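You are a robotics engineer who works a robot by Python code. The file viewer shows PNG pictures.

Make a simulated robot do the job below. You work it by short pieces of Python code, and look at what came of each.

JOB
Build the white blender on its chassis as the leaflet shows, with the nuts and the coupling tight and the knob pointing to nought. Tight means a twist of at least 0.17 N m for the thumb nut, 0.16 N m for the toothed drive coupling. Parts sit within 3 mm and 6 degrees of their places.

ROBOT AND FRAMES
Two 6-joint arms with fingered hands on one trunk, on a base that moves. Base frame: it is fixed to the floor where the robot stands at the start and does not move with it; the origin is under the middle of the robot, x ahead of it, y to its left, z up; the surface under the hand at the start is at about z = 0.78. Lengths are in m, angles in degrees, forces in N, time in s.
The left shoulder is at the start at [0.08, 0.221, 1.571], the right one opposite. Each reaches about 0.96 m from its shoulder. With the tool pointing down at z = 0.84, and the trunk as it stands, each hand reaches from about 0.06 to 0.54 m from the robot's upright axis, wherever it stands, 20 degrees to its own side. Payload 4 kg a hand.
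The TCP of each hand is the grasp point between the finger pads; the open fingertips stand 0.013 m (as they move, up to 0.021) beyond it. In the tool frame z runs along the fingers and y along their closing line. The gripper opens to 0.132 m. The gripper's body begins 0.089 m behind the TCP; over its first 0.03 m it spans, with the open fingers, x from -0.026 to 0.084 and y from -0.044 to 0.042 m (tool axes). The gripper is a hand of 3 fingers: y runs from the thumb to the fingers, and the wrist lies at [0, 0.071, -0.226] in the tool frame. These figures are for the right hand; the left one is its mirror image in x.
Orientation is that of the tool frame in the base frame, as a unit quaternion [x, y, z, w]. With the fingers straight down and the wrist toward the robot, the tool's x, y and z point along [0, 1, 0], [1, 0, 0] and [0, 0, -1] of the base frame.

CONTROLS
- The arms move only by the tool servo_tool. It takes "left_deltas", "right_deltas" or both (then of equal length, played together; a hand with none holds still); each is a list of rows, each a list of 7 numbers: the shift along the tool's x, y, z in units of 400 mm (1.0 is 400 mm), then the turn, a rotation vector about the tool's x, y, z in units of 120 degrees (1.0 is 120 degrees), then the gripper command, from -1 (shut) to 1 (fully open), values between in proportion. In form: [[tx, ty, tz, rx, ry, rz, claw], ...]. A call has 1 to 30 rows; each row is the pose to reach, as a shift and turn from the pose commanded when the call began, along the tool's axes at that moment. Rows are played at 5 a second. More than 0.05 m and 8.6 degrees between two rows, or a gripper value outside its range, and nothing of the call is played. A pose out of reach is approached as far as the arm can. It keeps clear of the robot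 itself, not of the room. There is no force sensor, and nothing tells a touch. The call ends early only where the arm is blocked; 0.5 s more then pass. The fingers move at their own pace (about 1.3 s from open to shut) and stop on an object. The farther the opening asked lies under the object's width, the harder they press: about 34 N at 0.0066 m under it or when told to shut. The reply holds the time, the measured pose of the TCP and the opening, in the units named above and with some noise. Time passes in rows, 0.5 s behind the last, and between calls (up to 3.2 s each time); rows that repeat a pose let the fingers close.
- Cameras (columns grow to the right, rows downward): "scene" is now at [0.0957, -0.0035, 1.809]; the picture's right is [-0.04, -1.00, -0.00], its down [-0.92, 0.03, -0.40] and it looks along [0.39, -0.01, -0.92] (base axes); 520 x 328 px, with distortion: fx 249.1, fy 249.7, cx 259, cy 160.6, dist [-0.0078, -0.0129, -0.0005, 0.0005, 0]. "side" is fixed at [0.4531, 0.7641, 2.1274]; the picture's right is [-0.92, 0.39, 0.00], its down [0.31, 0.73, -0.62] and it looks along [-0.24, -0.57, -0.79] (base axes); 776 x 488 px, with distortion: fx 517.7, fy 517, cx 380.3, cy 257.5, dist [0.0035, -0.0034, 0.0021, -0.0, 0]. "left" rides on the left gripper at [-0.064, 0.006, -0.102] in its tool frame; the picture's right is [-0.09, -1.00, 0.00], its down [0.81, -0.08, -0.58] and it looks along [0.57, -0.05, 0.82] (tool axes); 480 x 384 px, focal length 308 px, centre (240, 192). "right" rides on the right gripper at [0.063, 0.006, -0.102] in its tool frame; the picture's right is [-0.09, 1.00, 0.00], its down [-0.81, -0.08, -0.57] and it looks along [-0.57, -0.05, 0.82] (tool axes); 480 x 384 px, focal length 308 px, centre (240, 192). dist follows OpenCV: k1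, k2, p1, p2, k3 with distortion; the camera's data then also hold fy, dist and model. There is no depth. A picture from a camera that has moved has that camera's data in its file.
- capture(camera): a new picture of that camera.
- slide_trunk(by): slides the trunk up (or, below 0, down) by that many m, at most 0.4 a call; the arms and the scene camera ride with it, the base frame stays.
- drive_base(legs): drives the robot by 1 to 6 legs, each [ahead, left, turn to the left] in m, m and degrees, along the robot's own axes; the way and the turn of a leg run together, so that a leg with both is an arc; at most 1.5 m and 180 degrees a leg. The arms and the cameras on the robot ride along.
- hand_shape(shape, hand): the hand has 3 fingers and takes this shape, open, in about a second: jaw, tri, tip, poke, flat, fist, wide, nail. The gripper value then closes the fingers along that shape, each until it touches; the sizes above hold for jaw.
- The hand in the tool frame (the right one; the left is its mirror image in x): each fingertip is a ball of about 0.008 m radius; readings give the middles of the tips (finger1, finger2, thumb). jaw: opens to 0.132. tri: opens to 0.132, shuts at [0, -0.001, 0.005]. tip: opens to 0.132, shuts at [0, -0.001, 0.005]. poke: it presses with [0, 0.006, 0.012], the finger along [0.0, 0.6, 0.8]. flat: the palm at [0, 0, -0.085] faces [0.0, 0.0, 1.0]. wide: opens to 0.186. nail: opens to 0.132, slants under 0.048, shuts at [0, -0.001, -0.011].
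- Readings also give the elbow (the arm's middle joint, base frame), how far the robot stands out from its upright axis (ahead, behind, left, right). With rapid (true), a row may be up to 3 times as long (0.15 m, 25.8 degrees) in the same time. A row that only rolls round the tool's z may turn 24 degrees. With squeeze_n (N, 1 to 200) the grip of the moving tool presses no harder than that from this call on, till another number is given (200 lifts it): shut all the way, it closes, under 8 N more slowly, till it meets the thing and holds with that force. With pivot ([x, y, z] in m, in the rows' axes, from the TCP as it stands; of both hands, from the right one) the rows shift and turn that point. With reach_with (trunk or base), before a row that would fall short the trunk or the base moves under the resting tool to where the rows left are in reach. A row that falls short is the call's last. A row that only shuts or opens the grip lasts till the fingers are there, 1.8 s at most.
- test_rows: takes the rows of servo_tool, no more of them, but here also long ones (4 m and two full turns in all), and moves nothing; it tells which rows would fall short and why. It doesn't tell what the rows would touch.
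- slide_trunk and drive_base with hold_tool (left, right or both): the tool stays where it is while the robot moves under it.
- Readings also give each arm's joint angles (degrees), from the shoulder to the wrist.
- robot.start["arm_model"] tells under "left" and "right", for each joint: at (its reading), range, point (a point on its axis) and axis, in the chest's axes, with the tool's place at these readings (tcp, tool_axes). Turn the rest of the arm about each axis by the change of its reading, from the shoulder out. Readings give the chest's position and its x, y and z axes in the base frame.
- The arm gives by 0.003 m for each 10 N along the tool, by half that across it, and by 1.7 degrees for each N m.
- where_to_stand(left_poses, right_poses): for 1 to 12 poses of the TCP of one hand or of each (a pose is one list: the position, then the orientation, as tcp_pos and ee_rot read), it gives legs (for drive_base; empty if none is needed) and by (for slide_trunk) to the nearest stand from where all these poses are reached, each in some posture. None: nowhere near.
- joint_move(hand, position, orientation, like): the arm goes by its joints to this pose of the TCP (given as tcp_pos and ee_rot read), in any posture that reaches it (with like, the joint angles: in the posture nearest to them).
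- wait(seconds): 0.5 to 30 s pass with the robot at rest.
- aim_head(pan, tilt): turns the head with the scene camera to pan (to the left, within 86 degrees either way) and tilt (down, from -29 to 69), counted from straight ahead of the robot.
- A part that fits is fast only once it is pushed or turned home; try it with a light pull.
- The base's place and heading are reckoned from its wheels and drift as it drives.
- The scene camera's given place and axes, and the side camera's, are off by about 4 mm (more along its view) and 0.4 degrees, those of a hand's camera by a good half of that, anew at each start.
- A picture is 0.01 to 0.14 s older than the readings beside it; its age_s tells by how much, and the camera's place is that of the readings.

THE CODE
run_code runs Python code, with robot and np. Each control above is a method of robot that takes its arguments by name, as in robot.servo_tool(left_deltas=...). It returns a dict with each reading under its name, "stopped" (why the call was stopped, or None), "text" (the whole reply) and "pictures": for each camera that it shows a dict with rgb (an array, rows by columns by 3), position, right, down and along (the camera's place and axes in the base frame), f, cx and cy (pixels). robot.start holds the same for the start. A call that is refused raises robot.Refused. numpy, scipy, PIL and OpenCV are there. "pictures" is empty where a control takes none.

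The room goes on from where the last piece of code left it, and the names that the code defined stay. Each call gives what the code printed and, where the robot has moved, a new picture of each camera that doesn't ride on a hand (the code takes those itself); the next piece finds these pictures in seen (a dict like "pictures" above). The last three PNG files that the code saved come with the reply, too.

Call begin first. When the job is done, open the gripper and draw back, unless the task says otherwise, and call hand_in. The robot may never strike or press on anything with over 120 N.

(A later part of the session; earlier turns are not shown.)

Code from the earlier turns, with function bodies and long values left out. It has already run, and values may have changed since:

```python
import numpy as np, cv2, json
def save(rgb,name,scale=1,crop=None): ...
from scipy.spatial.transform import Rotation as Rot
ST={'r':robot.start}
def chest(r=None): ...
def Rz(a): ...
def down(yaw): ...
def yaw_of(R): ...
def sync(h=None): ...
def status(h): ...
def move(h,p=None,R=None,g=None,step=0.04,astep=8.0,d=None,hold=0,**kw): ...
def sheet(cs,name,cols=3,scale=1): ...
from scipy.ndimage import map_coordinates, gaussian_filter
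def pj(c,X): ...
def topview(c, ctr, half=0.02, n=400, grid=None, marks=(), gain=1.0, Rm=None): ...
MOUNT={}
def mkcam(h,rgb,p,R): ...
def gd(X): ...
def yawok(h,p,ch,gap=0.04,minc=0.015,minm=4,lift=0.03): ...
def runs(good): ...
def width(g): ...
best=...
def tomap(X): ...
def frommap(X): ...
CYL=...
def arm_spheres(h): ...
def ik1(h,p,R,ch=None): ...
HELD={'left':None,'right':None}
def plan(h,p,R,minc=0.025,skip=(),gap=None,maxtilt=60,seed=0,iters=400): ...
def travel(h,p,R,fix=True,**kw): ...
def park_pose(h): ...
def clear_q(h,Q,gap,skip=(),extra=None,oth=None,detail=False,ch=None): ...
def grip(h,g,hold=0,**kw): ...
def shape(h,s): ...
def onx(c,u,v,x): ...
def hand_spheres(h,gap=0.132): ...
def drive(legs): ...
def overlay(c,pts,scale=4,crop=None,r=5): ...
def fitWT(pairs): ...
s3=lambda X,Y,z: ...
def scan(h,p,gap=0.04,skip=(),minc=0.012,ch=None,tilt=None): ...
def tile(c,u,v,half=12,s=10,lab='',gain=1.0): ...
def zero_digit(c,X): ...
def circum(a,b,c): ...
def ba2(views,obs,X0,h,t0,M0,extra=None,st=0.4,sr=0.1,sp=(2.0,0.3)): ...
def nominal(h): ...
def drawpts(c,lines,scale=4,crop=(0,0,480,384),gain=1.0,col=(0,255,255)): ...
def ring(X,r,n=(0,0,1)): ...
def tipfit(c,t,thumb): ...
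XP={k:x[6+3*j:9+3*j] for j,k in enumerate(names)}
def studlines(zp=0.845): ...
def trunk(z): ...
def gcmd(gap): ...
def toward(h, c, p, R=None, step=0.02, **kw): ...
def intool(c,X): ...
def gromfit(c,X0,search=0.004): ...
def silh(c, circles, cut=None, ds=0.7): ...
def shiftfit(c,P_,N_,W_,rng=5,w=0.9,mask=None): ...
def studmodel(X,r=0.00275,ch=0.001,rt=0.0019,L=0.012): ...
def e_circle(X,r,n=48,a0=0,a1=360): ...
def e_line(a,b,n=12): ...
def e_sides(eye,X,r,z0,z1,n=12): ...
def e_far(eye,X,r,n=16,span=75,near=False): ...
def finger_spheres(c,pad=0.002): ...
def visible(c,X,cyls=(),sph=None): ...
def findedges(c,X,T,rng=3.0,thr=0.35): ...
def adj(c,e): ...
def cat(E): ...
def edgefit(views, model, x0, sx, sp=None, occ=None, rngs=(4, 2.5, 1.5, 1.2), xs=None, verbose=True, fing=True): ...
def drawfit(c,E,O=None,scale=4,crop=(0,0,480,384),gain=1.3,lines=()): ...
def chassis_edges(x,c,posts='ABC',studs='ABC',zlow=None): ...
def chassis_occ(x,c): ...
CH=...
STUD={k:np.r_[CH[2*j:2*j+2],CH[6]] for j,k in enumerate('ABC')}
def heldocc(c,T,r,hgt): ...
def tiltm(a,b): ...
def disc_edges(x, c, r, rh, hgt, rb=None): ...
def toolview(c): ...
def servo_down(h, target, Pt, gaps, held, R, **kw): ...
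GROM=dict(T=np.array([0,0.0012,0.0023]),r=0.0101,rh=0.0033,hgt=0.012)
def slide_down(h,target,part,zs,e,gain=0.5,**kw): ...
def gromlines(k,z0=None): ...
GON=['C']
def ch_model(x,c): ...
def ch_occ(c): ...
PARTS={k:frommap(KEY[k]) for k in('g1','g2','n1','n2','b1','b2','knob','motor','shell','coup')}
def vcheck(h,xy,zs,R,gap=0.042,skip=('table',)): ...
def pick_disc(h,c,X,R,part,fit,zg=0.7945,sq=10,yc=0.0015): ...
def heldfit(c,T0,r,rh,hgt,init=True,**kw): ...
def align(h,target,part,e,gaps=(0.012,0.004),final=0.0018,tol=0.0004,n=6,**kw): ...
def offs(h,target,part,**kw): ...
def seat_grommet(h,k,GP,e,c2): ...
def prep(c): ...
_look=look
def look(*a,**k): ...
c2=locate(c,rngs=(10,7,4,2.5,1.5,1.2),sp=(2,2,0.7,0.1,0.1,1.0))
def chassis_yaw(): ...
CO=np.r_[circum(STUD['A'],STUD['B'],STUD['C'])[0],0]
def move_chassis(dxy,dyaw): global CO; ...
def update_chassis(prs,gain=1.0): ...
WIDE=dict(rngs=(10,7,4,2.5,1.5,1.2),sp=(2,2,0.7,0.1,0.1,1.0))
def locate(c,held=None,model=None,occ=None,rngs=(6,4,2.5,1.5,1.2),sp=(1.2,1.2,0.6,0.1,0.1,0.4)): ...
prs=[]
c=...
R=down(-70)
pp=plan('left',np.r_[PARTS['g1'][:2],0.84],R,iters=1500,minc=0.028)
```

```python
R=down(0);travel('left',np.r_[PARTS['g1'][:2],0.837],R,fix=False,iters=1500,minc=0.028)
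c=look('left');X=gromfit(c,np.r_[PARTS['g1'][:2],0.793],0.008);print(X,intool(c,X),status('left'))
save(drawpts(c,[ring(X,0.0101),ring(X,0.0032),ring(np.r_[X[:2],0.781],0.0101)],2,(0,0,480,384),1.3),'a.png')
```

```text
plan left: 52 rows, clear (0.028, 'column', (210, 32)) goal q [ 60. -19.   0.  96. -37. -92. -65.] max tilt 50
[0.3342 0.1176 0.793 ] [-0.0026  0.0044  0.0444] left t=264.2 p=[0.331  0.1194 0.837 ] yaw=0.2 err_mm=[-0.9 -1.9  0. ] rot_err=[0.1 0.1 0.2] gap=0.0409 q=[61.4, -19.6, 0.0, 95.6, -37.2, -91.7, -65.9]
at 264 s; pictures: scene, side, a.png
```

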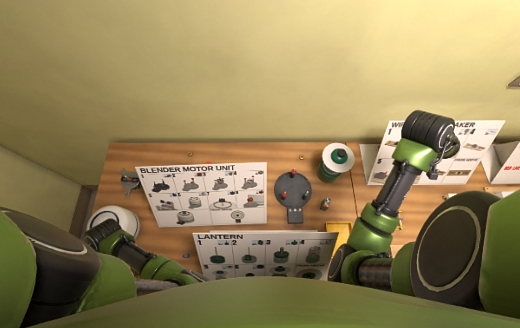

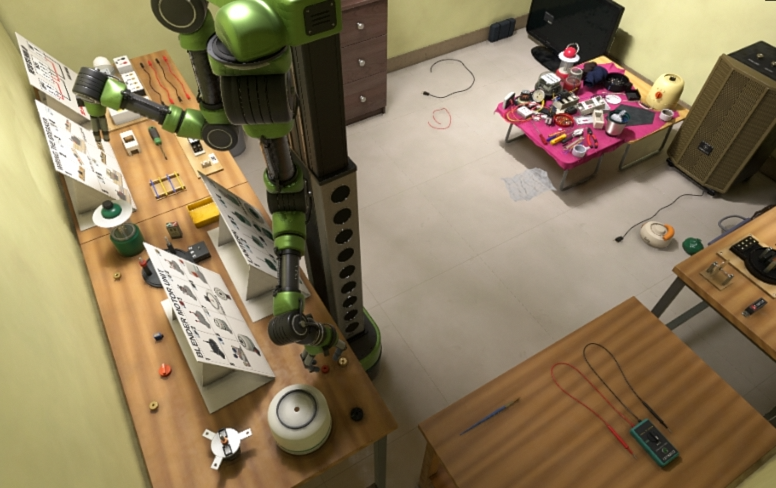

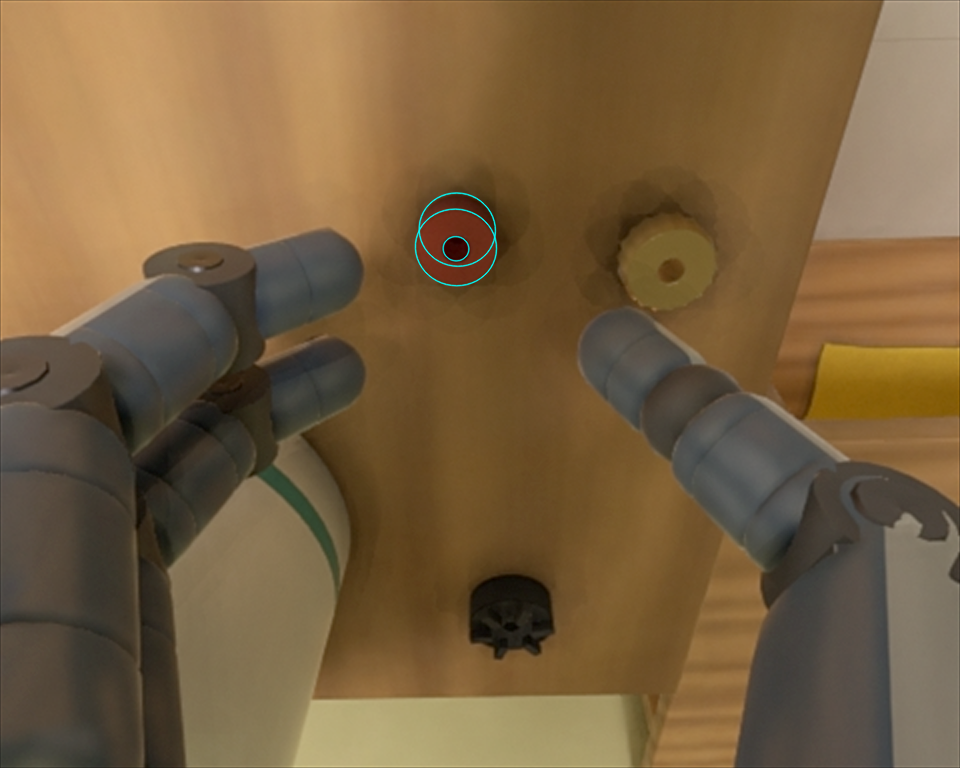

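```python
grip('left',gcmd(0.030));R=down(-12);toward('left',c,np.r_[X[:2],0.825]-R[:,1]*0.002,R);c=look('left');X=gromfit(c,X)
GP,im=pick_disc('left',c,X,R,GROM,gromfit,yc=0.002);save(im,'a.png')
```

```text
[ 0.6  1.6 14.4] [0.3328 0.1178 0.8074]
[0.  2.6 2. ] [0.3318 0.1189 0.7949]
gap 0.0088
held [-0.16  2.96  2.56  1.33 -0.53] gap 0.0087
at 273 s; pictures: scene, side, a.png
```

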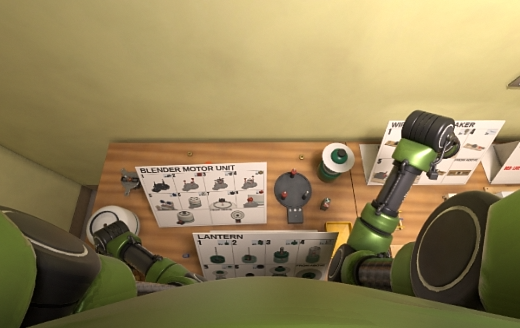

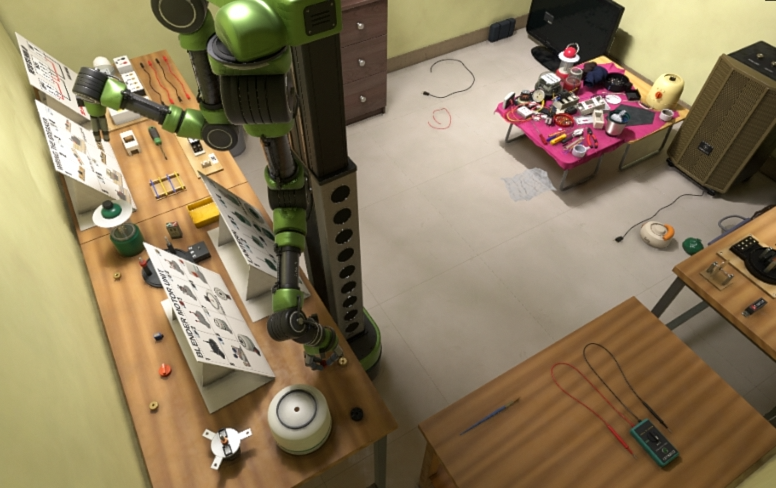

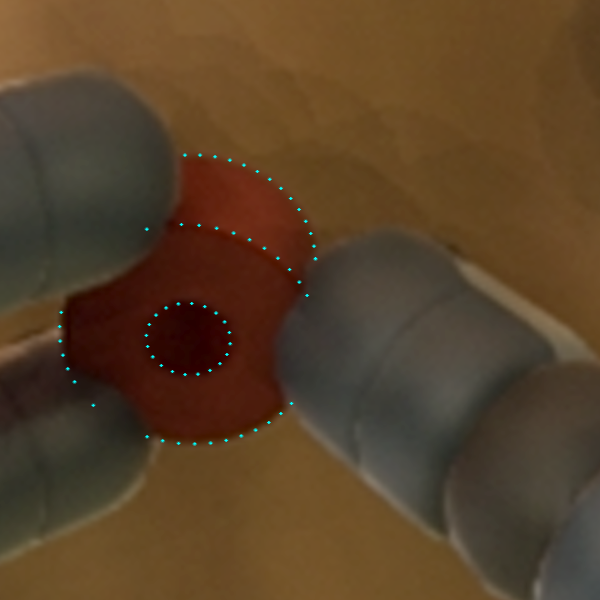

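```python
move('left',d=(0,0,0.03),verbose=False)
R=down(-130);travel('left',STUD['B']+[0,0,0.029]-R@(GP['T']+[0,0,0.012]),R,fix=False,iters=1500,minc=0.028)
e,c2=offs('left',STUD['B'],GP,**WIDE)
e,c2=align('left',STUD['B'],GP,e)
save(drawfit(c2,ch_model(0,c2),c2['O'],3,(0,0,480,260)),'a.png')
```

```text
plan left: 43 rows, clear (0.014, 'column', (0, 33)) goal q [-64.  22.   0.  63. -38. -96. -75.] max tilt 41
[n 190 mad 0.24 d [-0.6  0.5 -0.1] -0.1] off [ 1.5 -0.9 33.4] held [-0.1  2.8  2.6 -0.2 -0.5] 0.0083
[n 154 mad 0.15 d [0.3 1.  0.1] 0.1] off [ 0.7  0.9 11.3] held [-0.   2.8  2.9  0.  -0.6] 0.0083
[n 135 mad 0.14 d [0.6 0.1 0.5] 0.3] off [-0.1 -0.   4.3] held [-0.1  2.8  2.8  0.1 -0.6] 0.0083
[n 131 mad 0.13 d [0.6 0.3 0.5] 0.1] off [-0.2  0.1  2.8] held [-0.   2.7  2.8 -0.2 -0.6] 0.0083
at 291 s; pictures: scene, side, a.png
```

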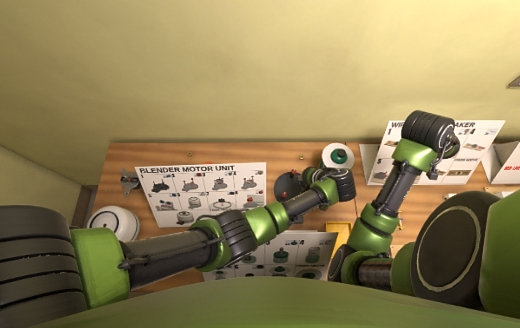

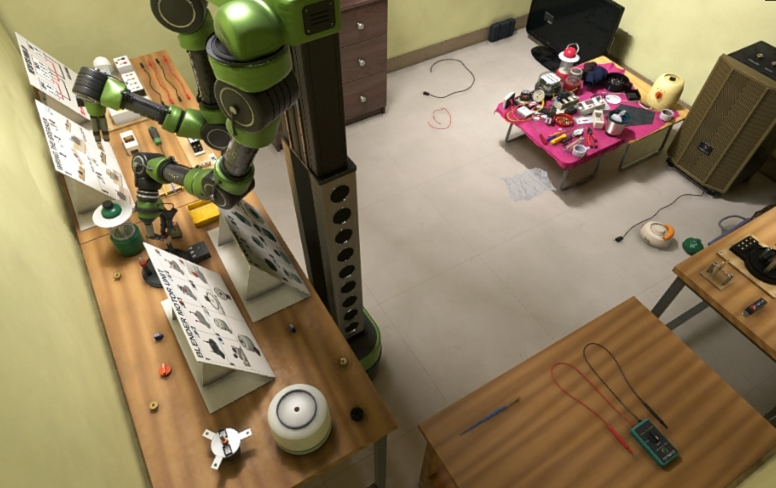

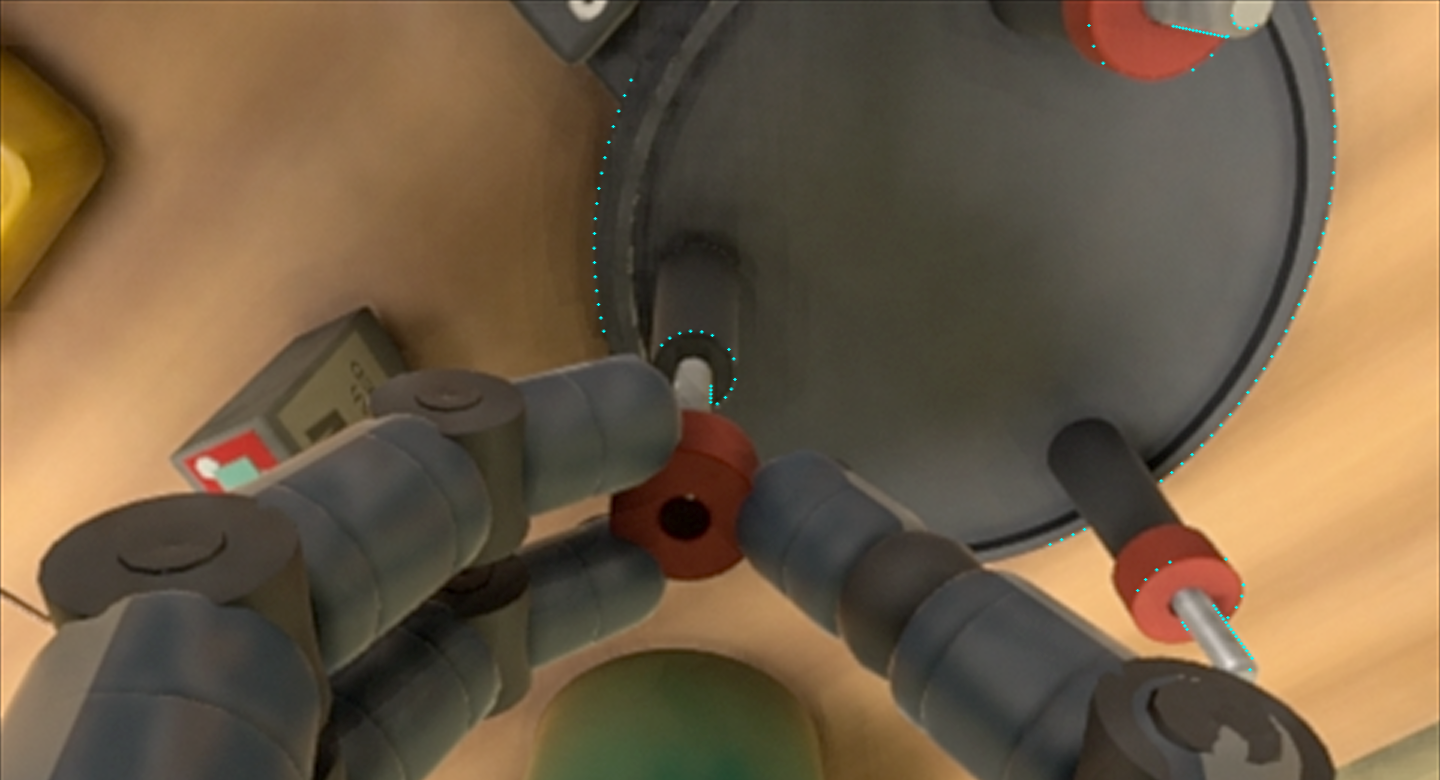

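```python
craw=c2['raw']
for dy in(-1.5,-0.7,0,0.7,1.5):
    Rm=Rz(dy);X=np.r_[CO[:2],0];cc={**craw,**mkcam('left',craw['rgb'],Rm@(c2['tp']-X)+X,Rm@craw['tR'])}
    c3=locate(cc,(c2['held'][:3],0.0101,0.012),rngs=(3,2,1.5,1.2),sp=(2,2,1,0.15,0.15,1.5));print(np.round((c3['tp']-craw['tp'])*1000,1),np.round(np.degrees(Rot.from_matrix(c3['tR']@craw['tR'].T).as_rotvec()),2),np.round((c3['tp']+c3['tR']@(c2['held'][:3]+[0,0,.012])-STUD['B'])*1000,1))
    if dy==0 or c3['O'][2].sum()>best['O'][2].sum() if dy!=-1.5 else True: best=c3
save(drawfit(best,ch_model(0,best),best['O'],3,(0,0,480,260)),'a.png')
```

```text
[n 131 mad 0.13 d [ 1.2 -0.8  0. ] 1.6][0.6 0.2 0.5] [ 0.1  -0.02  0.13] [-0.1 -0.   2.8]
[n 131 mad 0.13 d [ 0.5 -0.4  0. ] 0.8][0.6 0.2 0.5] [ 0.1  -0.02  0.13] [-0.1 -0.   2.8]
[n 131 mad 0.13 d [ 0. -0.  0.] 0.1][0.6 0.2 0.5] [ 0.1  -0.02  0.13] [-0.1 -0.   2.8]
[n 131 mad 0.12 d [-0.5  0.3  0.1] -0.6][0.7 0.2 0.5] [ 0.09 -0.02  0.14] [-0.1 -0.   2.9]
[n 131 mad 0.13 d [-1.2  0.7  0.1] -1.4][0.7 0.2 0.6] [ 0.09 -0.02  0.15] [-0.1 -0.   2.9]
at 291 s; pictures: a.png
```

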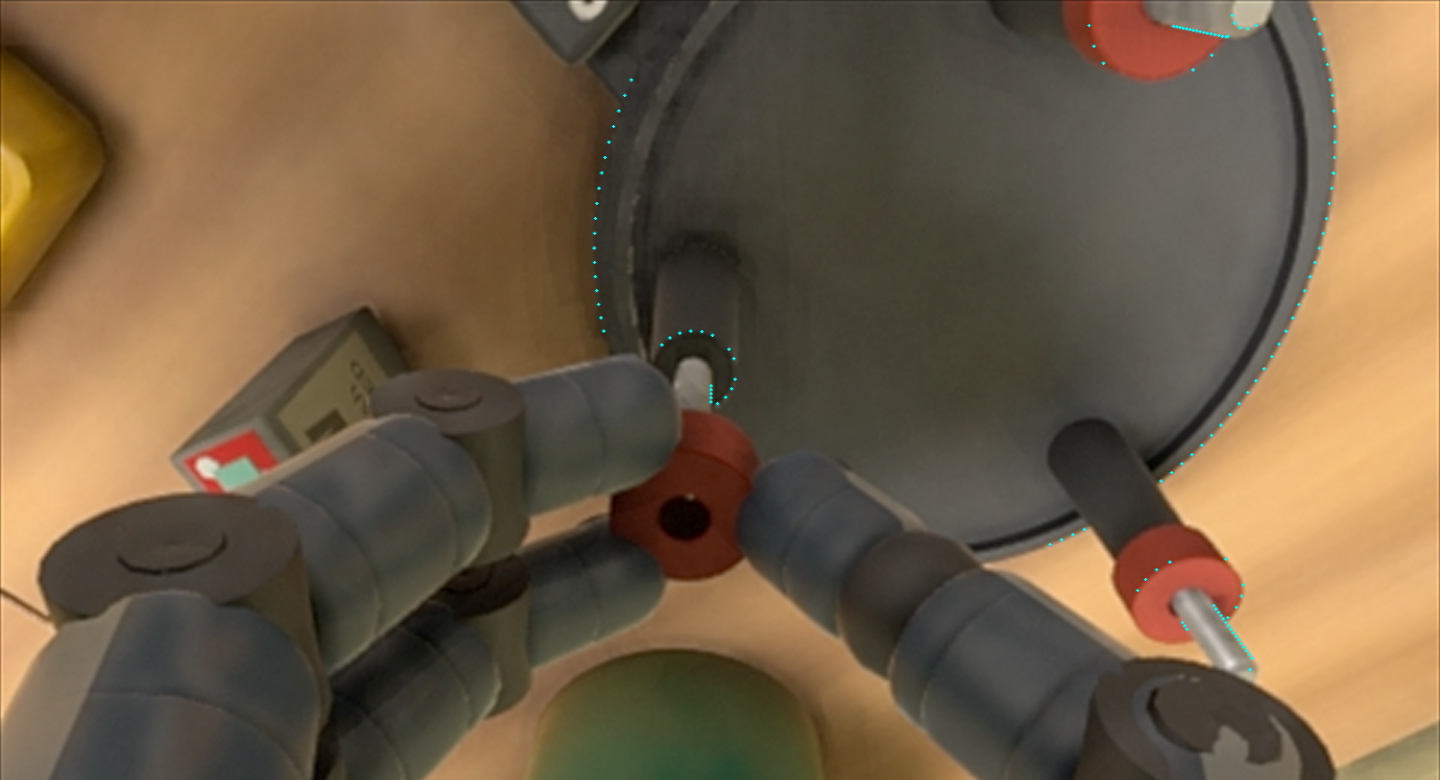

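```python
e,c2=slide_down('left',STUD['B'],GP,[-0.001,-0.004,-0.008],e);save(c2['im'],'b.png')
def seat_grommet(h,k,GP,e,c2):
    GP={**GP,'init':False,'T':c2['held'][:3]}
    e,c2=slide_down(h,STUD[k],GP,[-0.018,-0.028,-0.0335],e,gain=0.3)
    if e[2]>-0.031: raise RuntimeError('not down')
    move(h,d=(0,0,-0.0355-e[2]),step=0.001,verbose=False);e,c2=offs(h,STUD[k],GP)
    grip(h,gcmd(0.036));move(h,d=(0,0,0.06),step=0.012);HELD[h]=None;GON.append(k)
    c2=locate(look(h),**WIDE);return drawfit(c2,ch_model(0,c2),c2['O'],3,(0,0,480,300),lines=sum([gromlines(k) for k in GON],[]))
if e[2]<-0.006 and abs(c2['held'][3:]).max()<4: save(seat_grommet('left','B',GP,e,c2),'a.png')
```

```text
[n 124 mad 0.14 d [0.9 1.1 1. ] 0.2] off [-0.5  0.4 -0.7] held [-0.   2.9  2.6  0.2 -2.2] 0.0083
[n 115 mad 0.08 d [0.4 1.1 0.2] 0.3] off [-0.3 -0.7 -3.7] held [-0.   2.9  2.6  0.2 -2.2] 0.0083
[n 109 mad 0.09 d [0.2 0.6 0.4] 0.2] off [ 0.8 -0.4 -8.6] held [ 0.   2.9  2.8  0.5 -1.8] 0.0083
[n 113 mad 0.13 d [-0.1  0.5 -0.3] -0.0] off [ -0.3  -0.5 -18. ] held [-0.   2.7  2.8 -0.7 -2.4] 0.0083
[n 109 mad 0.11 d [0.7 0.4 0.3] -0.1] off [ -0.1   0.3 -27.5] held [ 0.1  3.   2.9  1.6 -0.2] 0.0083
[n 102 mad 0.14 d [-0.2  1.2  0.2] -0.2] off [ -0.3   0.4 -34.1] held [ 0.1  2.8  2.9  1.2 -1.5] 0.0083
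[n 102 mad 0.13 d [0.1 0.9 0.5] -0.1] off [ -0.1   0.3 -35.3] held [ 0.1  2.8  2.9  1.  -0.9] 0.0083
left t=305.1 p=[ 0.6557 -0.4657  0.915 ] yaw=-129.9 err_mm=[ 1.  -1.5  3.4] rot_err=[0.  0.4 0.1] gap=0.0351 q=[-64.3, 21.4, 0.0, 63.1, -38.3, -95.9, -74.5]
[n 202 mad 0.15 d [0.8 0.7 1.3] 0.2]
at 306 s; pictures: scene, side, b.png, a.png
```

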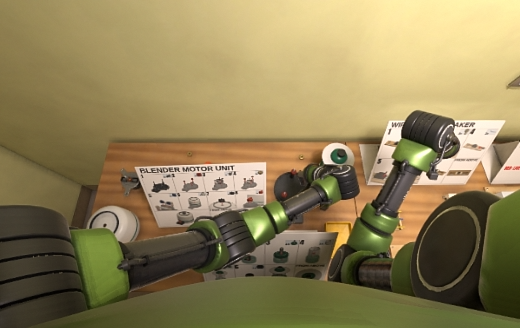

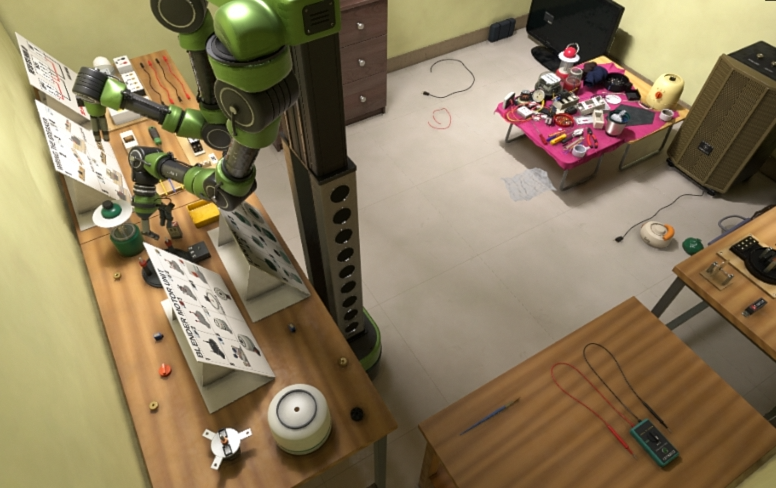

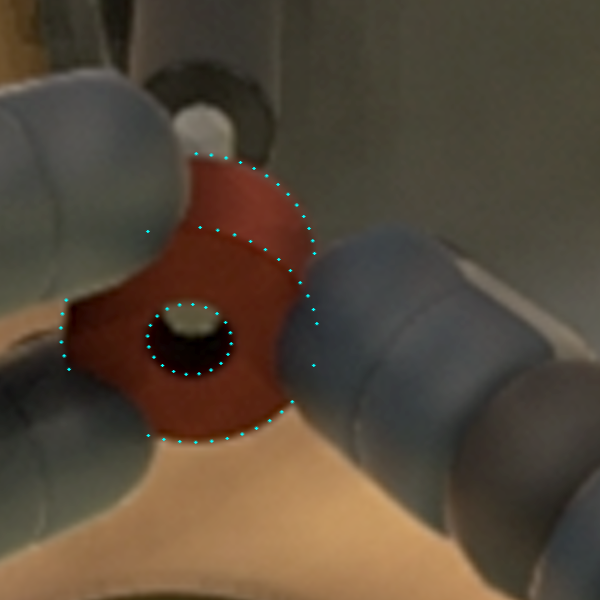

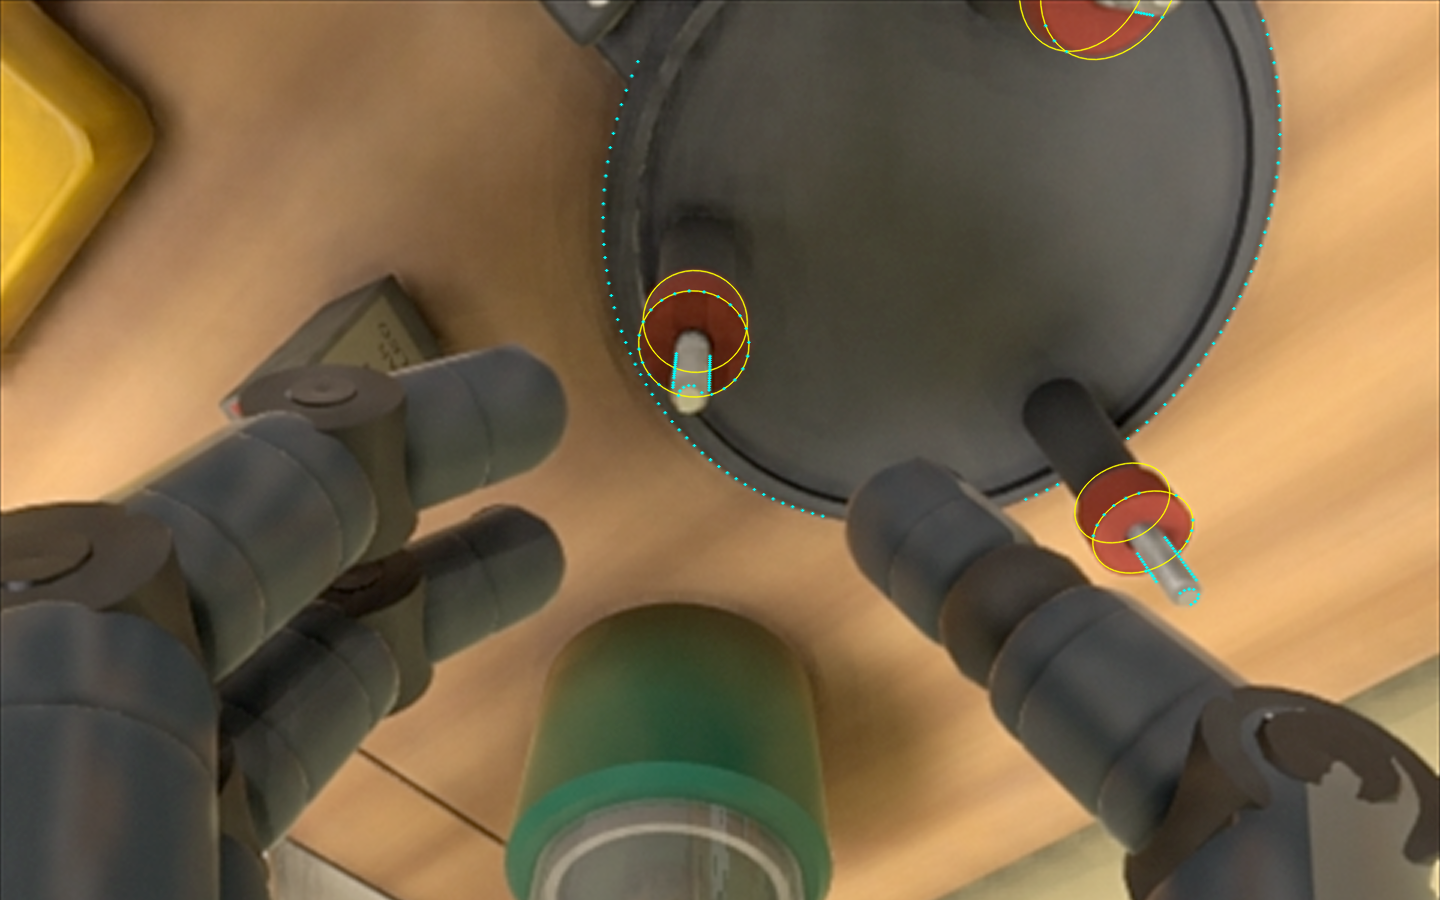

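```python
cp,cR=chest()
for z in(1.53,1.55,1.565,1.58):
    ch=(np.r_[cp[:2],z],cR)
    for yaw in(-82,8,188):
        print(z,yaw,[(zz,int(ik1('left',np.r_[CO[:2],zz],down(yaw),ch)[1]),clear_q('left',ik1('left',np.r_[CO[:2],zz],down(yaw),ch)[0][None],0.09,('chassis',),detail=True,ch=ch)[:2]) for zz in(0.85,0.87,0.89,0.92,0.96)])
for yaw in(93,3,183): print(yaw,vcheck('left',PARTS['motor'],(0.825,0.85,0.89,0.92),down(yaw),0.09,('motor',)))
```

```text
1.53 -82 [(0.85, 13, (0.043, 'table')), (0.87, 8, (0.056, 'batt')), (0.89, 3, (0.053, 'fixed')), (0.92, -1, (0.043, 'fixed')), (0.96, -8, (0.038, 'fixed'))]
1.53 8 [(0.85, 14, (0.025, 'box')), (0.87, 10, (0.042, 'box')), (0.89, 6, (0.058, 'fixed')), (0.92, 0, (0.069, 'fixed')), (0.96, -5, (0.08, 'fixed'))]
1.53 188 [(0.85, 49, (0.025, 'box')), (0.87, 49, (0.025, 'fixed')), (0.89, 47, (0.024, 'fixed')), (0.92, 43, (0.023, 'fixed')), (0.96, 38, (0.034, 'fixed'))]
1.55 -82 [(0.85, 4, (0.043, 'table')), (0.87, 13, (0.056, 'batt')), (0.89, 8, (0.053, 'fixed')), (0.92, 1, (0.043, 'fixed')), (0.96, -5, (0.038, 'fixed'))]
1.55 8 [(0.85, 12, (0.025, 'box')), (0.87, 14, (0.042, 'box')), (0.89, 10, (0.058, 'fixed')), (0.92, 4, (0.07, 'fixed')), (0.96, -2, (0.08, 'fixed'))]
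1.55 188 [(0.85, 48, (0.025, 'box')), (0.87, 49, (0.025, 'fixed')), (0.89, 49, (0.024, 'fixed')), (0.92, 46, (0.023, 'fixed')), (0.96, 40, (0.034, 'fixed'))]
1.565 -82 [(0.85, -99, (0.049, 'table')), (0.87, 10, (0.056, 'batt')), (0.89, 11, (0.053, 'fixed')), (0.92, 4, (0.043, 'fixed')), (0.96, -2, (0.038, 'fixed'))]
1.565 8 [(0.85, -99, (0.026, 'box')), (0.87, 16, (0.042, 'box')), (0.89, 13, (0.058, 'fixed')), (0.92, 7, (0.07, 'fixed')), (0.96, 0, (0.08, 'fixed'))]
1.565 188 [(0.85, 44, (0.025, 'box')), (0.87, 49, (0.025, 'fixed')), (0.89, 49, (0.024, 'fixed')), (0.92, 48, (0.023, 'fixed')), (0.96, 42, (0.034, 'fixed'))]
1.58 -82 [(0.85, -99, (0.05, 'fixed')), (0.87, -99, (0.055, 'fixed')), (0.89, 14, (0.053, 'fixed')), (0.92, 8, (0.043, 'fixed')), (0.96, 0, (0.038, 'fixed'))]
1.58 8 [(0.85, -99, (0.03, 'box')), (0.87, -99, (0.042, 'box')), (0.89, 17, (0.058, 'fixed')), (0.92, 10, (0.07, 'fixed')), (0.96, 2, (0.08, 'fixed'))]
1.58 188 [(0.85, 40, (0.025, 'box')), (0.87, 46, (0.025, 'fixed')), (0.89, 49, (0.024, 'fixed')), (0.92, 49, (0.023, 'fixed')), (0.96, 45, (0.034, 'fixed'))]
93 [(0.825, 15, 30, (0.018, 'table', (0, 0))), (0.85, 13, 43, (0.043, 'table', (0, 0))), (0.89, 5, 56, (0.083, 'fixed', (0, 19))), (0.92, 0, 63, (0.071, 'fixed', (0, 21)))]
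3 [(0.825, 14, 29, (0.018, 'table', (0, 8))), (0.85, 13, 42, (0.037, 'shell', (0, 19))), (0.89, 4, 55, (0.045, 'shell', (0, 18))), (0.92, 0, 63, (0.04, 'fixed', (0, 31)))]
183 [(0.825, 50, 65, (0.018, 'table', (0, 0))), (0.85, 56, 71, (0.036, 'shell', (0, 3))), (0.89, 52, 80, (0.043, 'shell', (0, 2))), (0.92, 48, 86, (0.053, 'shell', (0, 0)))]
at 306 s; pictures: none, as the robot has not moved
```

```python
c=look('left');update_chassis([(c,locate(c,**WIDE))],0.5)
move('left',d=(0.02,0.01,0.025),verbose=False);grip('left',gcmd(0.095));trunk(1.548)
MP=PARTS['motor'].copy();VM=[]
for yaw,d,z in[(150,(0,0.0),0.925),(93,(0.0,0),0.912)]:
    R=down(yaw);travel('left',np.r_[MP[:2]+d,z],R,fix=False,iters=1500,minc=0.025);VM.append(look('left'))
sheet(VM,'a.png',2,1.6)
```

```text
[n 205 mad 0.19 d [0.8 0.7 1.2] 0.2]shift mm [[-0.7, -1.0]] yaw [-0.17]
chassis [ 0.6838 -0.4204] yaw 8.13
left 17.7 (0.079, 'batt', (0, 8))
right 17.4 (0.089, 'fixed', (0, 32))
None [0.2796, -0.3313, 1.5488] [array([-0.6, -2.7,  4.3]), array([-1.3,  1.6,  1.2])]
plan left: 54 rows, clear (0.022, 'motor', (296, 8)) goal q [ 47.  10.   0.  80.  40. -88.  93.] max tilt 54
Traceback (most recent call last):
  File "code77", line 6, in <module>
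    R=down(yaw);travel('left',np.r_[MP[:2]+d,z],R,fix=False,iters=1500,minc=0.025);VM.append(look('left'))
                ~~~~~~^^^^^^^^^^^^^^^^^^^^^^^^^^^^^^^^^^^^^^^^^^^^^^^^^^^^^^^^^^^^
  File "code27", line 72, in travel
    sync(h);poses=plan(h,p,R,**kw)
                  ~~~~^^^^^^^^^^^^
  File "code27", line 33, in plan
    if mb<1: raise RuntimeError(f'goal out of reach {mb} {qb}')
             ^^^^^^^^^^^^^^^^^^^^^^^^^^^^^^^^^^^^^^^^^^^^^^^^^^
RuntimeError: goal out of reach 0.9264750459358027 [  43.9186   20.8219    0.       63.1526   26.937  -114.0735   44.7584]
at 324 s; pictures: scene, side
```

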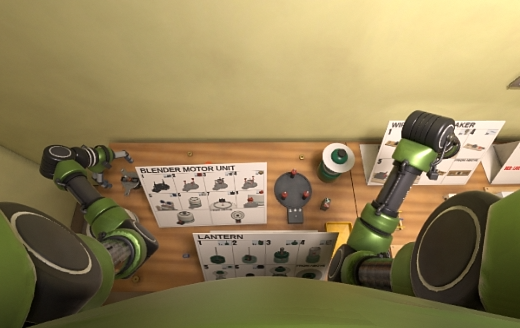

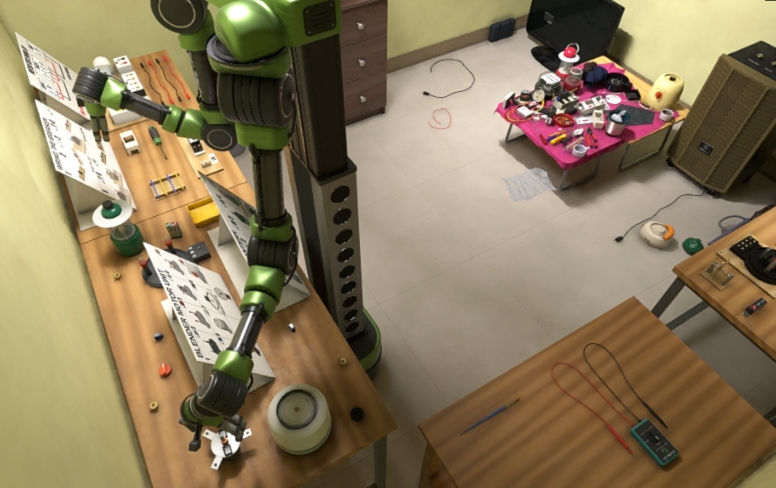

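```python
sync('left');move('left',np.r_[MP[:2],0.905],down(120),verbose=False);VM.append(look('left'))
move('left',np.r_[MP[:2],0.882],down(93));VM.append(look('left'))
# motor frame: origin on the axis at the plate top, x toward the single ear
MD=np.array([0.035,0.009,0.065,0.0558,0.0036,131.0,0.0105,0.012,0.036,0.011,0.0075,0.033])
def motor_local(m,eye,holders=True):
    rd,hw,Le,Rh,rh,A,hw2,r0,r1,hh,iw,r1i=m;E=[]
    for a in(0,A,-A):
        Rm=Rz(a);s=np.sqrt(rd*rd-hw*hw)
        for X,T in(e_line((s,hw,0),(Le,hw,0),10),e_line((s,-hw,0),(Le,-hw,0),10),e_line((Le,-hw,0),(Le,hw,0),8),e_circle((Rh,0,0),rh,16)): E.append((X@Rm.T,T@Rm.T))
    for a0,a1,n in((17,68,12),(-68,-17,12),(150,212,14)): E.append(e_circle((0,0,0),rd,n,a0,a1))
    if holders:
        for s in(1,-1):
            E+=[e_line((hw2,s*r0,hh),(hw2,s*r1,hh),8),e_line((-hw2,s*r0,hh),(-hw2,s*r1,hh),8),e_line((-hw2,s*r1,hh),(hw2,s*r1,hh),8)]
    return E
def posed(E,p,Rm): return [(X@Rm.T+p,T@Rm.T) for X,T in E]
def motor_occ(p,yaw): return [(p,0.008,p[2],p[2]+0.018),(p,0.0042,p[2],p[2]+0.049)]
mp=np.r_[MP[:2],0.837];c=VM[2]
sheet([drawfit(c,posed(motor_local(MD,None),mp,Rz(183)),None,2,(40,0,440,340)) for c in(VM[0],VM[2])],'a.png',2)
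```

```text
left t=326.9 p=[0.6283 0.233  0.8797] yaw=93.1 err_mm=[-1.2 -0.7 -2.3] rot_err=[-0.1 -0.   0.1] gap=0.0948 q=[44.4, 21.9, 0.0, 56.3, 25.9, -109.1, 41.5]
at 327 s; pictures: scene, side, a.png
```

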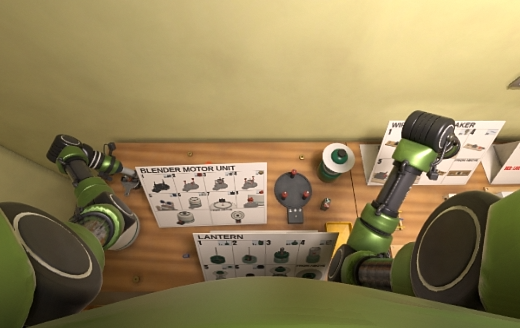

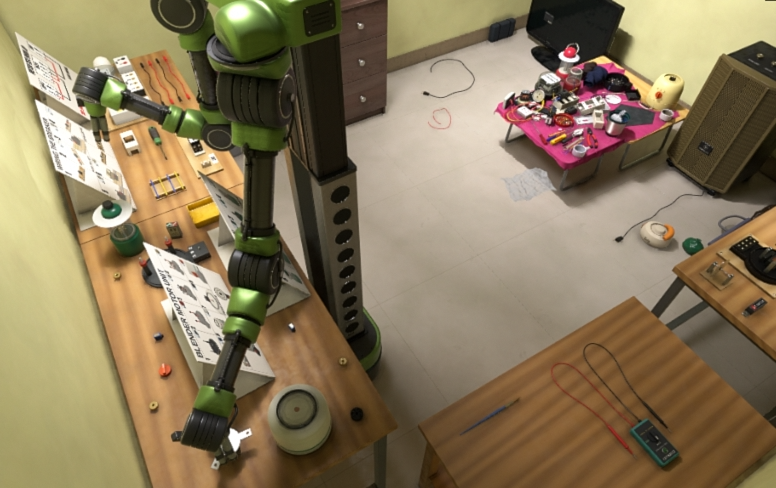

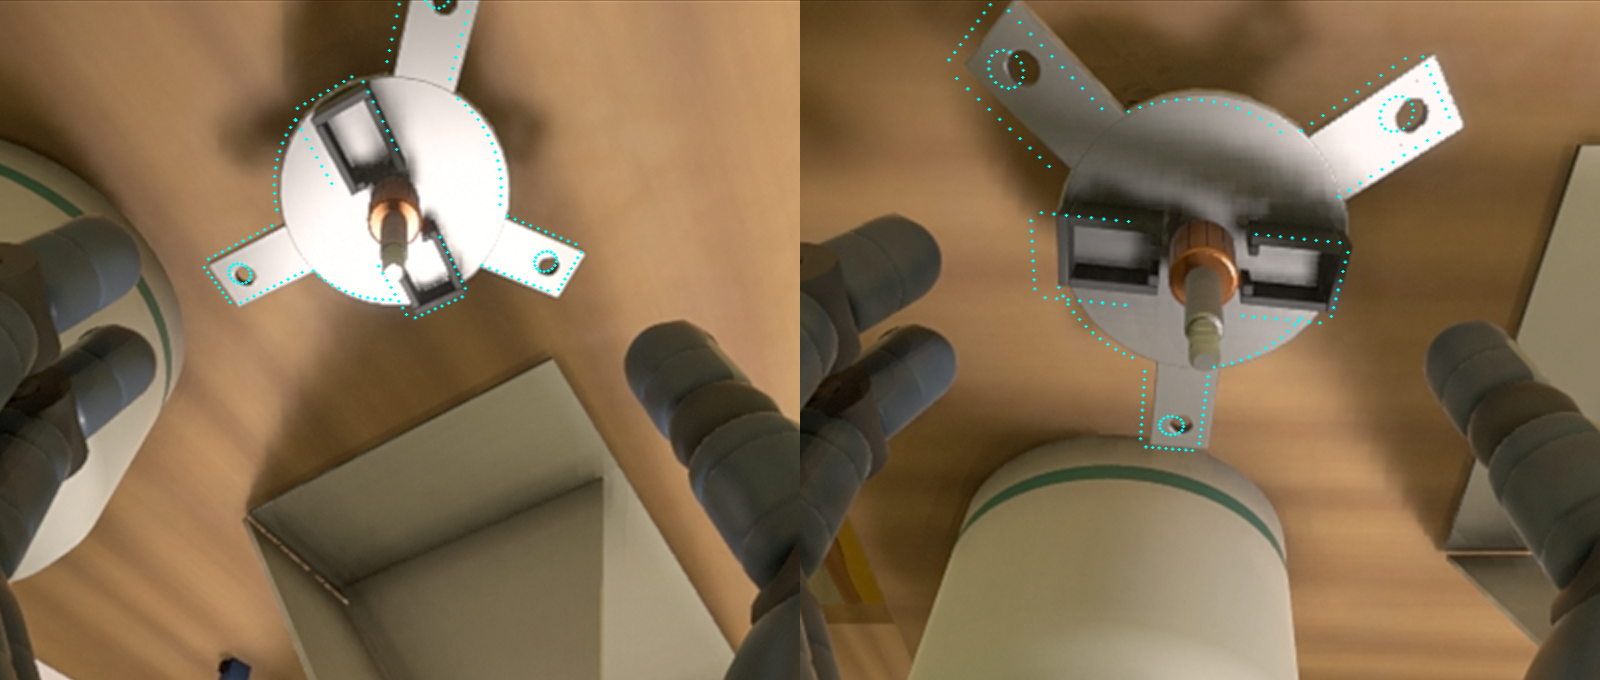

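```python
mm=lambda x,c:posed(motor_local(MD,None,False),x[:3],Rz(x[3]))
xm,VMc,O,sd=edgefit(VM,mm,np.r_[MP[:2]+[0.001,-0.003],0.837,183],[0.003,0.003,0.002,1],sp=(0.5,0.1),occ=lambda x,c:motor_occ(x[:3],0),rngs=(6,4,2.5,1.5));print(xm)
sel=[0,1,2,3,4,5]
def mm2(x,c):
    m=MD.copy();m[sel]=x[4:];return posed(motor_local(m,None,False),x[:3],Rz(x[3]))
x,VMc,O,sd=edgefit(VMc,mm2,np.r_[xm,MD[sel]],[0.001,0.001,0.001,1,5e-4,5e-4,1e-3,2e-4,3e-4,0.5],sp=(0.4,0.08),occ=lambda x,c:motor_occ(x[:3],0),rngs=(2.5,1.5,1.2));print(x);xm=x[:4];MD[sel]=x[4:]
sheet([topview(c,xm[:3]+[0,0,0.010],0.04,640,0.005,Rm=Rz(xm[3]),gain=1.6) for c in(VMc[0],VMc[2])],'a.png',2)
```

```text
edges 405 mad px 0.34 dpose 
[  0.6299   0.2307   0.8358 182.5979]
edges 441 mad px 0.17 dpose 
[  0.6304   0.2309   0.8362 182.5607   0.0357   0.0089   0.0648   0.0559   0.0033 130.7118]
at 327 s; pictures: a.png
```

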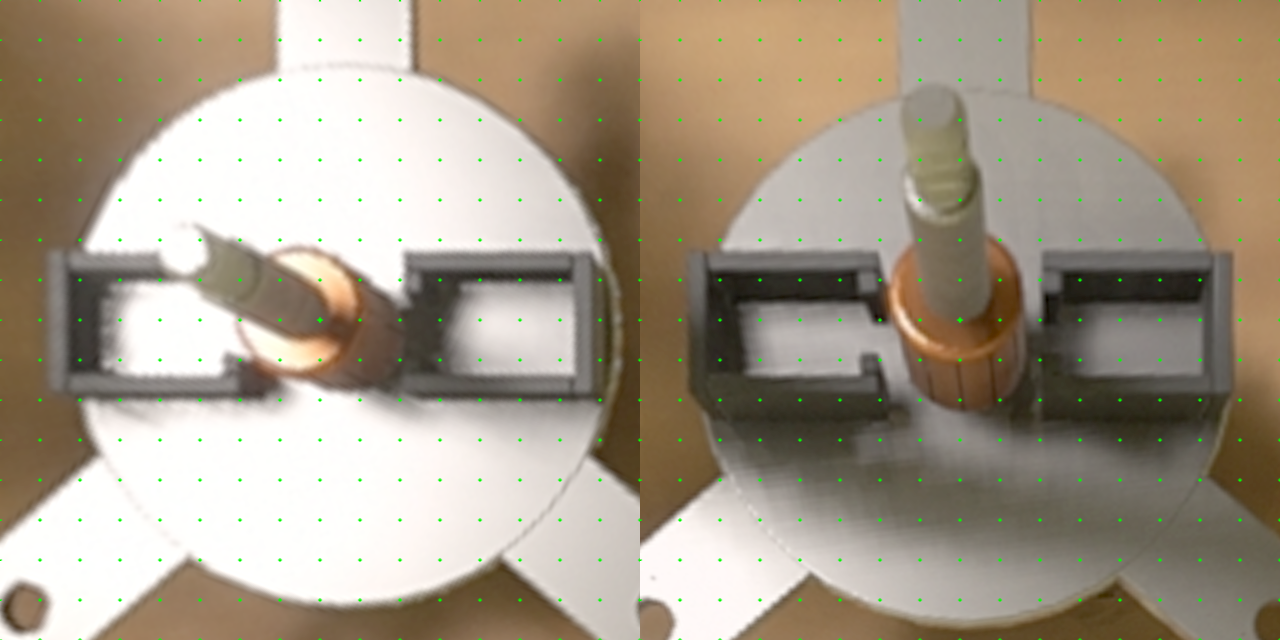

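```python
MD[6:]=[0.0088,0.0105,0.034,0.010,0.0067,0.0316]
def motor_table(c,x0):
    x,_,O,sd=edgefit([c],mm,x0,[0.002,0.002,0.0006,0.5],occ=lambda x,c:motor_occ(x[:3],0),rngs=(5,3,2,1.5),verbose=False);return x,O[0]
R=down(xm[3]-90);c=VM[2];x,_=motor_table(c,xm);print(x)
tgt=lambda x,dz:x[:3]+[0,0,dz]+Rz(x[3])@[0.0015,0,0]
toward('left',c,tgt(x,0.02),R,step=0.01);c=look('left');x,O=motor_table(c,x);print(x,np.round(intool(c,x[:3])*1000,1))
toward('left',c,tgt(x,0.003),R,step=0.006);c=look('left');x,O=motor_table(c,x);print(x,np.round(intool(c,x[:3])*1000,1),yaw_of(c['tR']))
save(drawfit(c,mm(x,c),O,2.5,(0,0,480,330)),'a.png')
```

```text
[  0.63     0.2304   0.8358 182.643 ]
[  0.6302   0.2309   0.8365 182.6011] [-2.1  0.4 20.2]
[  0.6308   0.2307   0.8366 182.5108] [-1.8  1.2  2.8] 92.46843800751327
at 331 s; pictures: scene, side, a.png
```

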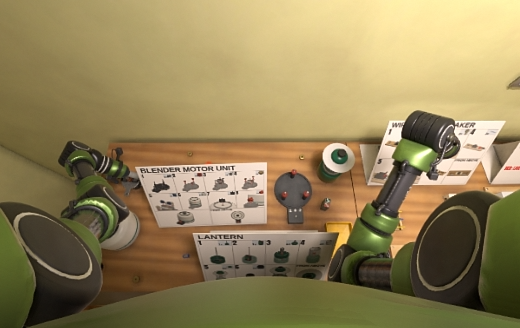

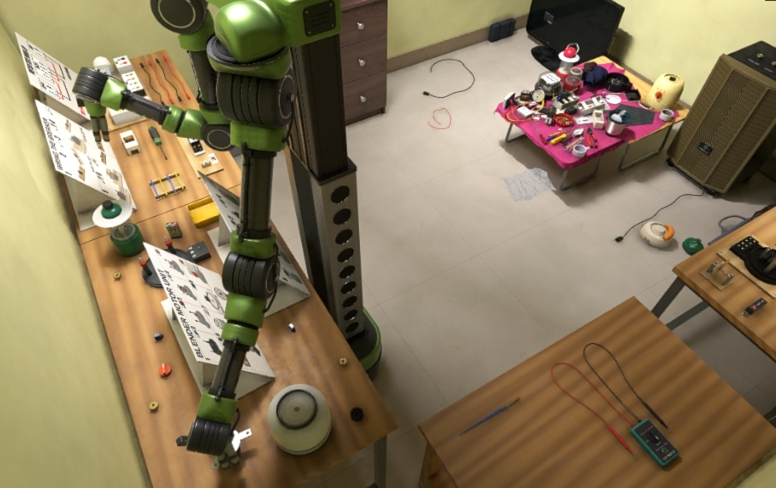

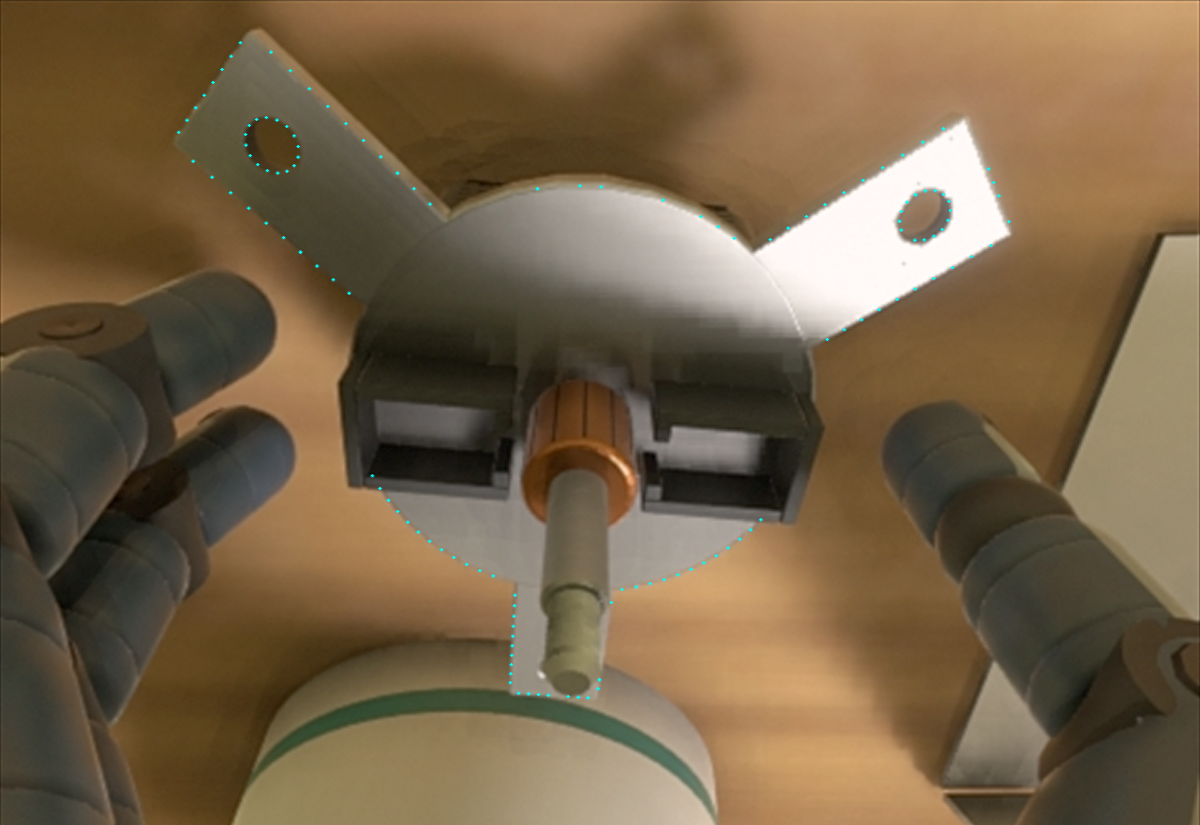

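```python
MT0=(intool(c,x[:3]),c['tR'].T@Rz(x[3]))
def motor_held(c,M0,sig=(0.002,0.002,0.002,2,2,2)):
    tc=toolview(c);f=lambda x:(M0[0]+x[:3],Rot.from_rotvec(np.radians(x[3:])).as_matrix()@M0[1])
    sph=np.array([np.r_[M0[0]+M0[1]@[0,0,z],0.0045 if z>0.018 else 0.009] for z in np.arange(0.004,0.05,0.003)]+[np.r_[M0[0]+M0[1]@[u,v,0.006],0.007] for u in(-0.005,0.005) for v in(-0.03,-0.022,-0.014,0.014,0.022,0.03)])
    X,T=cat(motor_local(MD,None,False));keep=visible(tc,X@M0[1].T+M0[0],(),sph);E=[(X[keep],T[keep])]
    x,_,O,sd=edgefit([tc],lambda x,c:posed(E,*f(x)),np.zeros(6),sig,rngs=(6,4,2.5,1.5,1.2),verbose=False);M=f(x)
    print(' motor in hand',np.round(M[0]*1000,1),'rot vs first',np.round(np.degrees(Rot.from_matrix(M[1]@MT0[1].T).as_rotvec()),2),'n',O[0][2].sum());return M,drawfit(tc,posed(E,*M),O[0],2.5,(0,0,480,330))
grip('left',gcmd(0.078));r=grip('left',-1,hold=3,squeeze_n=200);print(r['left_finger_gap'],r['left_fingertips'])
M1,im=motor_held(look('left'),MT0)
move('left',d=(0,0,0.025),step=0.005);M2,im=motor_held(look('left'),M1);save(im,'a.png');print(ST['r']['left_finger_gap'],ST['r']['left_fingertips'])
```

```text
0.0627 [[-0.0118, 0.0405, 0.005], [0.0126, 0.0402, 0.0049], [0.0, -0.0386, 0.0032]]
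 motor in hand [-2.4  1.8  2.2] rot vs first [-0.5   0.01 -1.03] n 113
left t=335.9 p=[0.6303 0.2312 0.8647] yaw=92.5 err_mm=[-1.  -0.5 -0.4] rot_err=[-0.3 -0.   0. ] gap=0.0627 q=[44.0, 22.8, 0.0, 52.2, 25.3, -106.1, 39.8]
 motor in hand [-2.3  1.9  2.9] rot vs first [-0.85  0.35 -0.91] n 123
0.0627 [[-0.0118, 0.0405, 0.005], [0.0126, 0.0402, 0.0049], [0.0, -0.0386, 0.0032]]
at 336 s; pictures: scene, side, a.png
```

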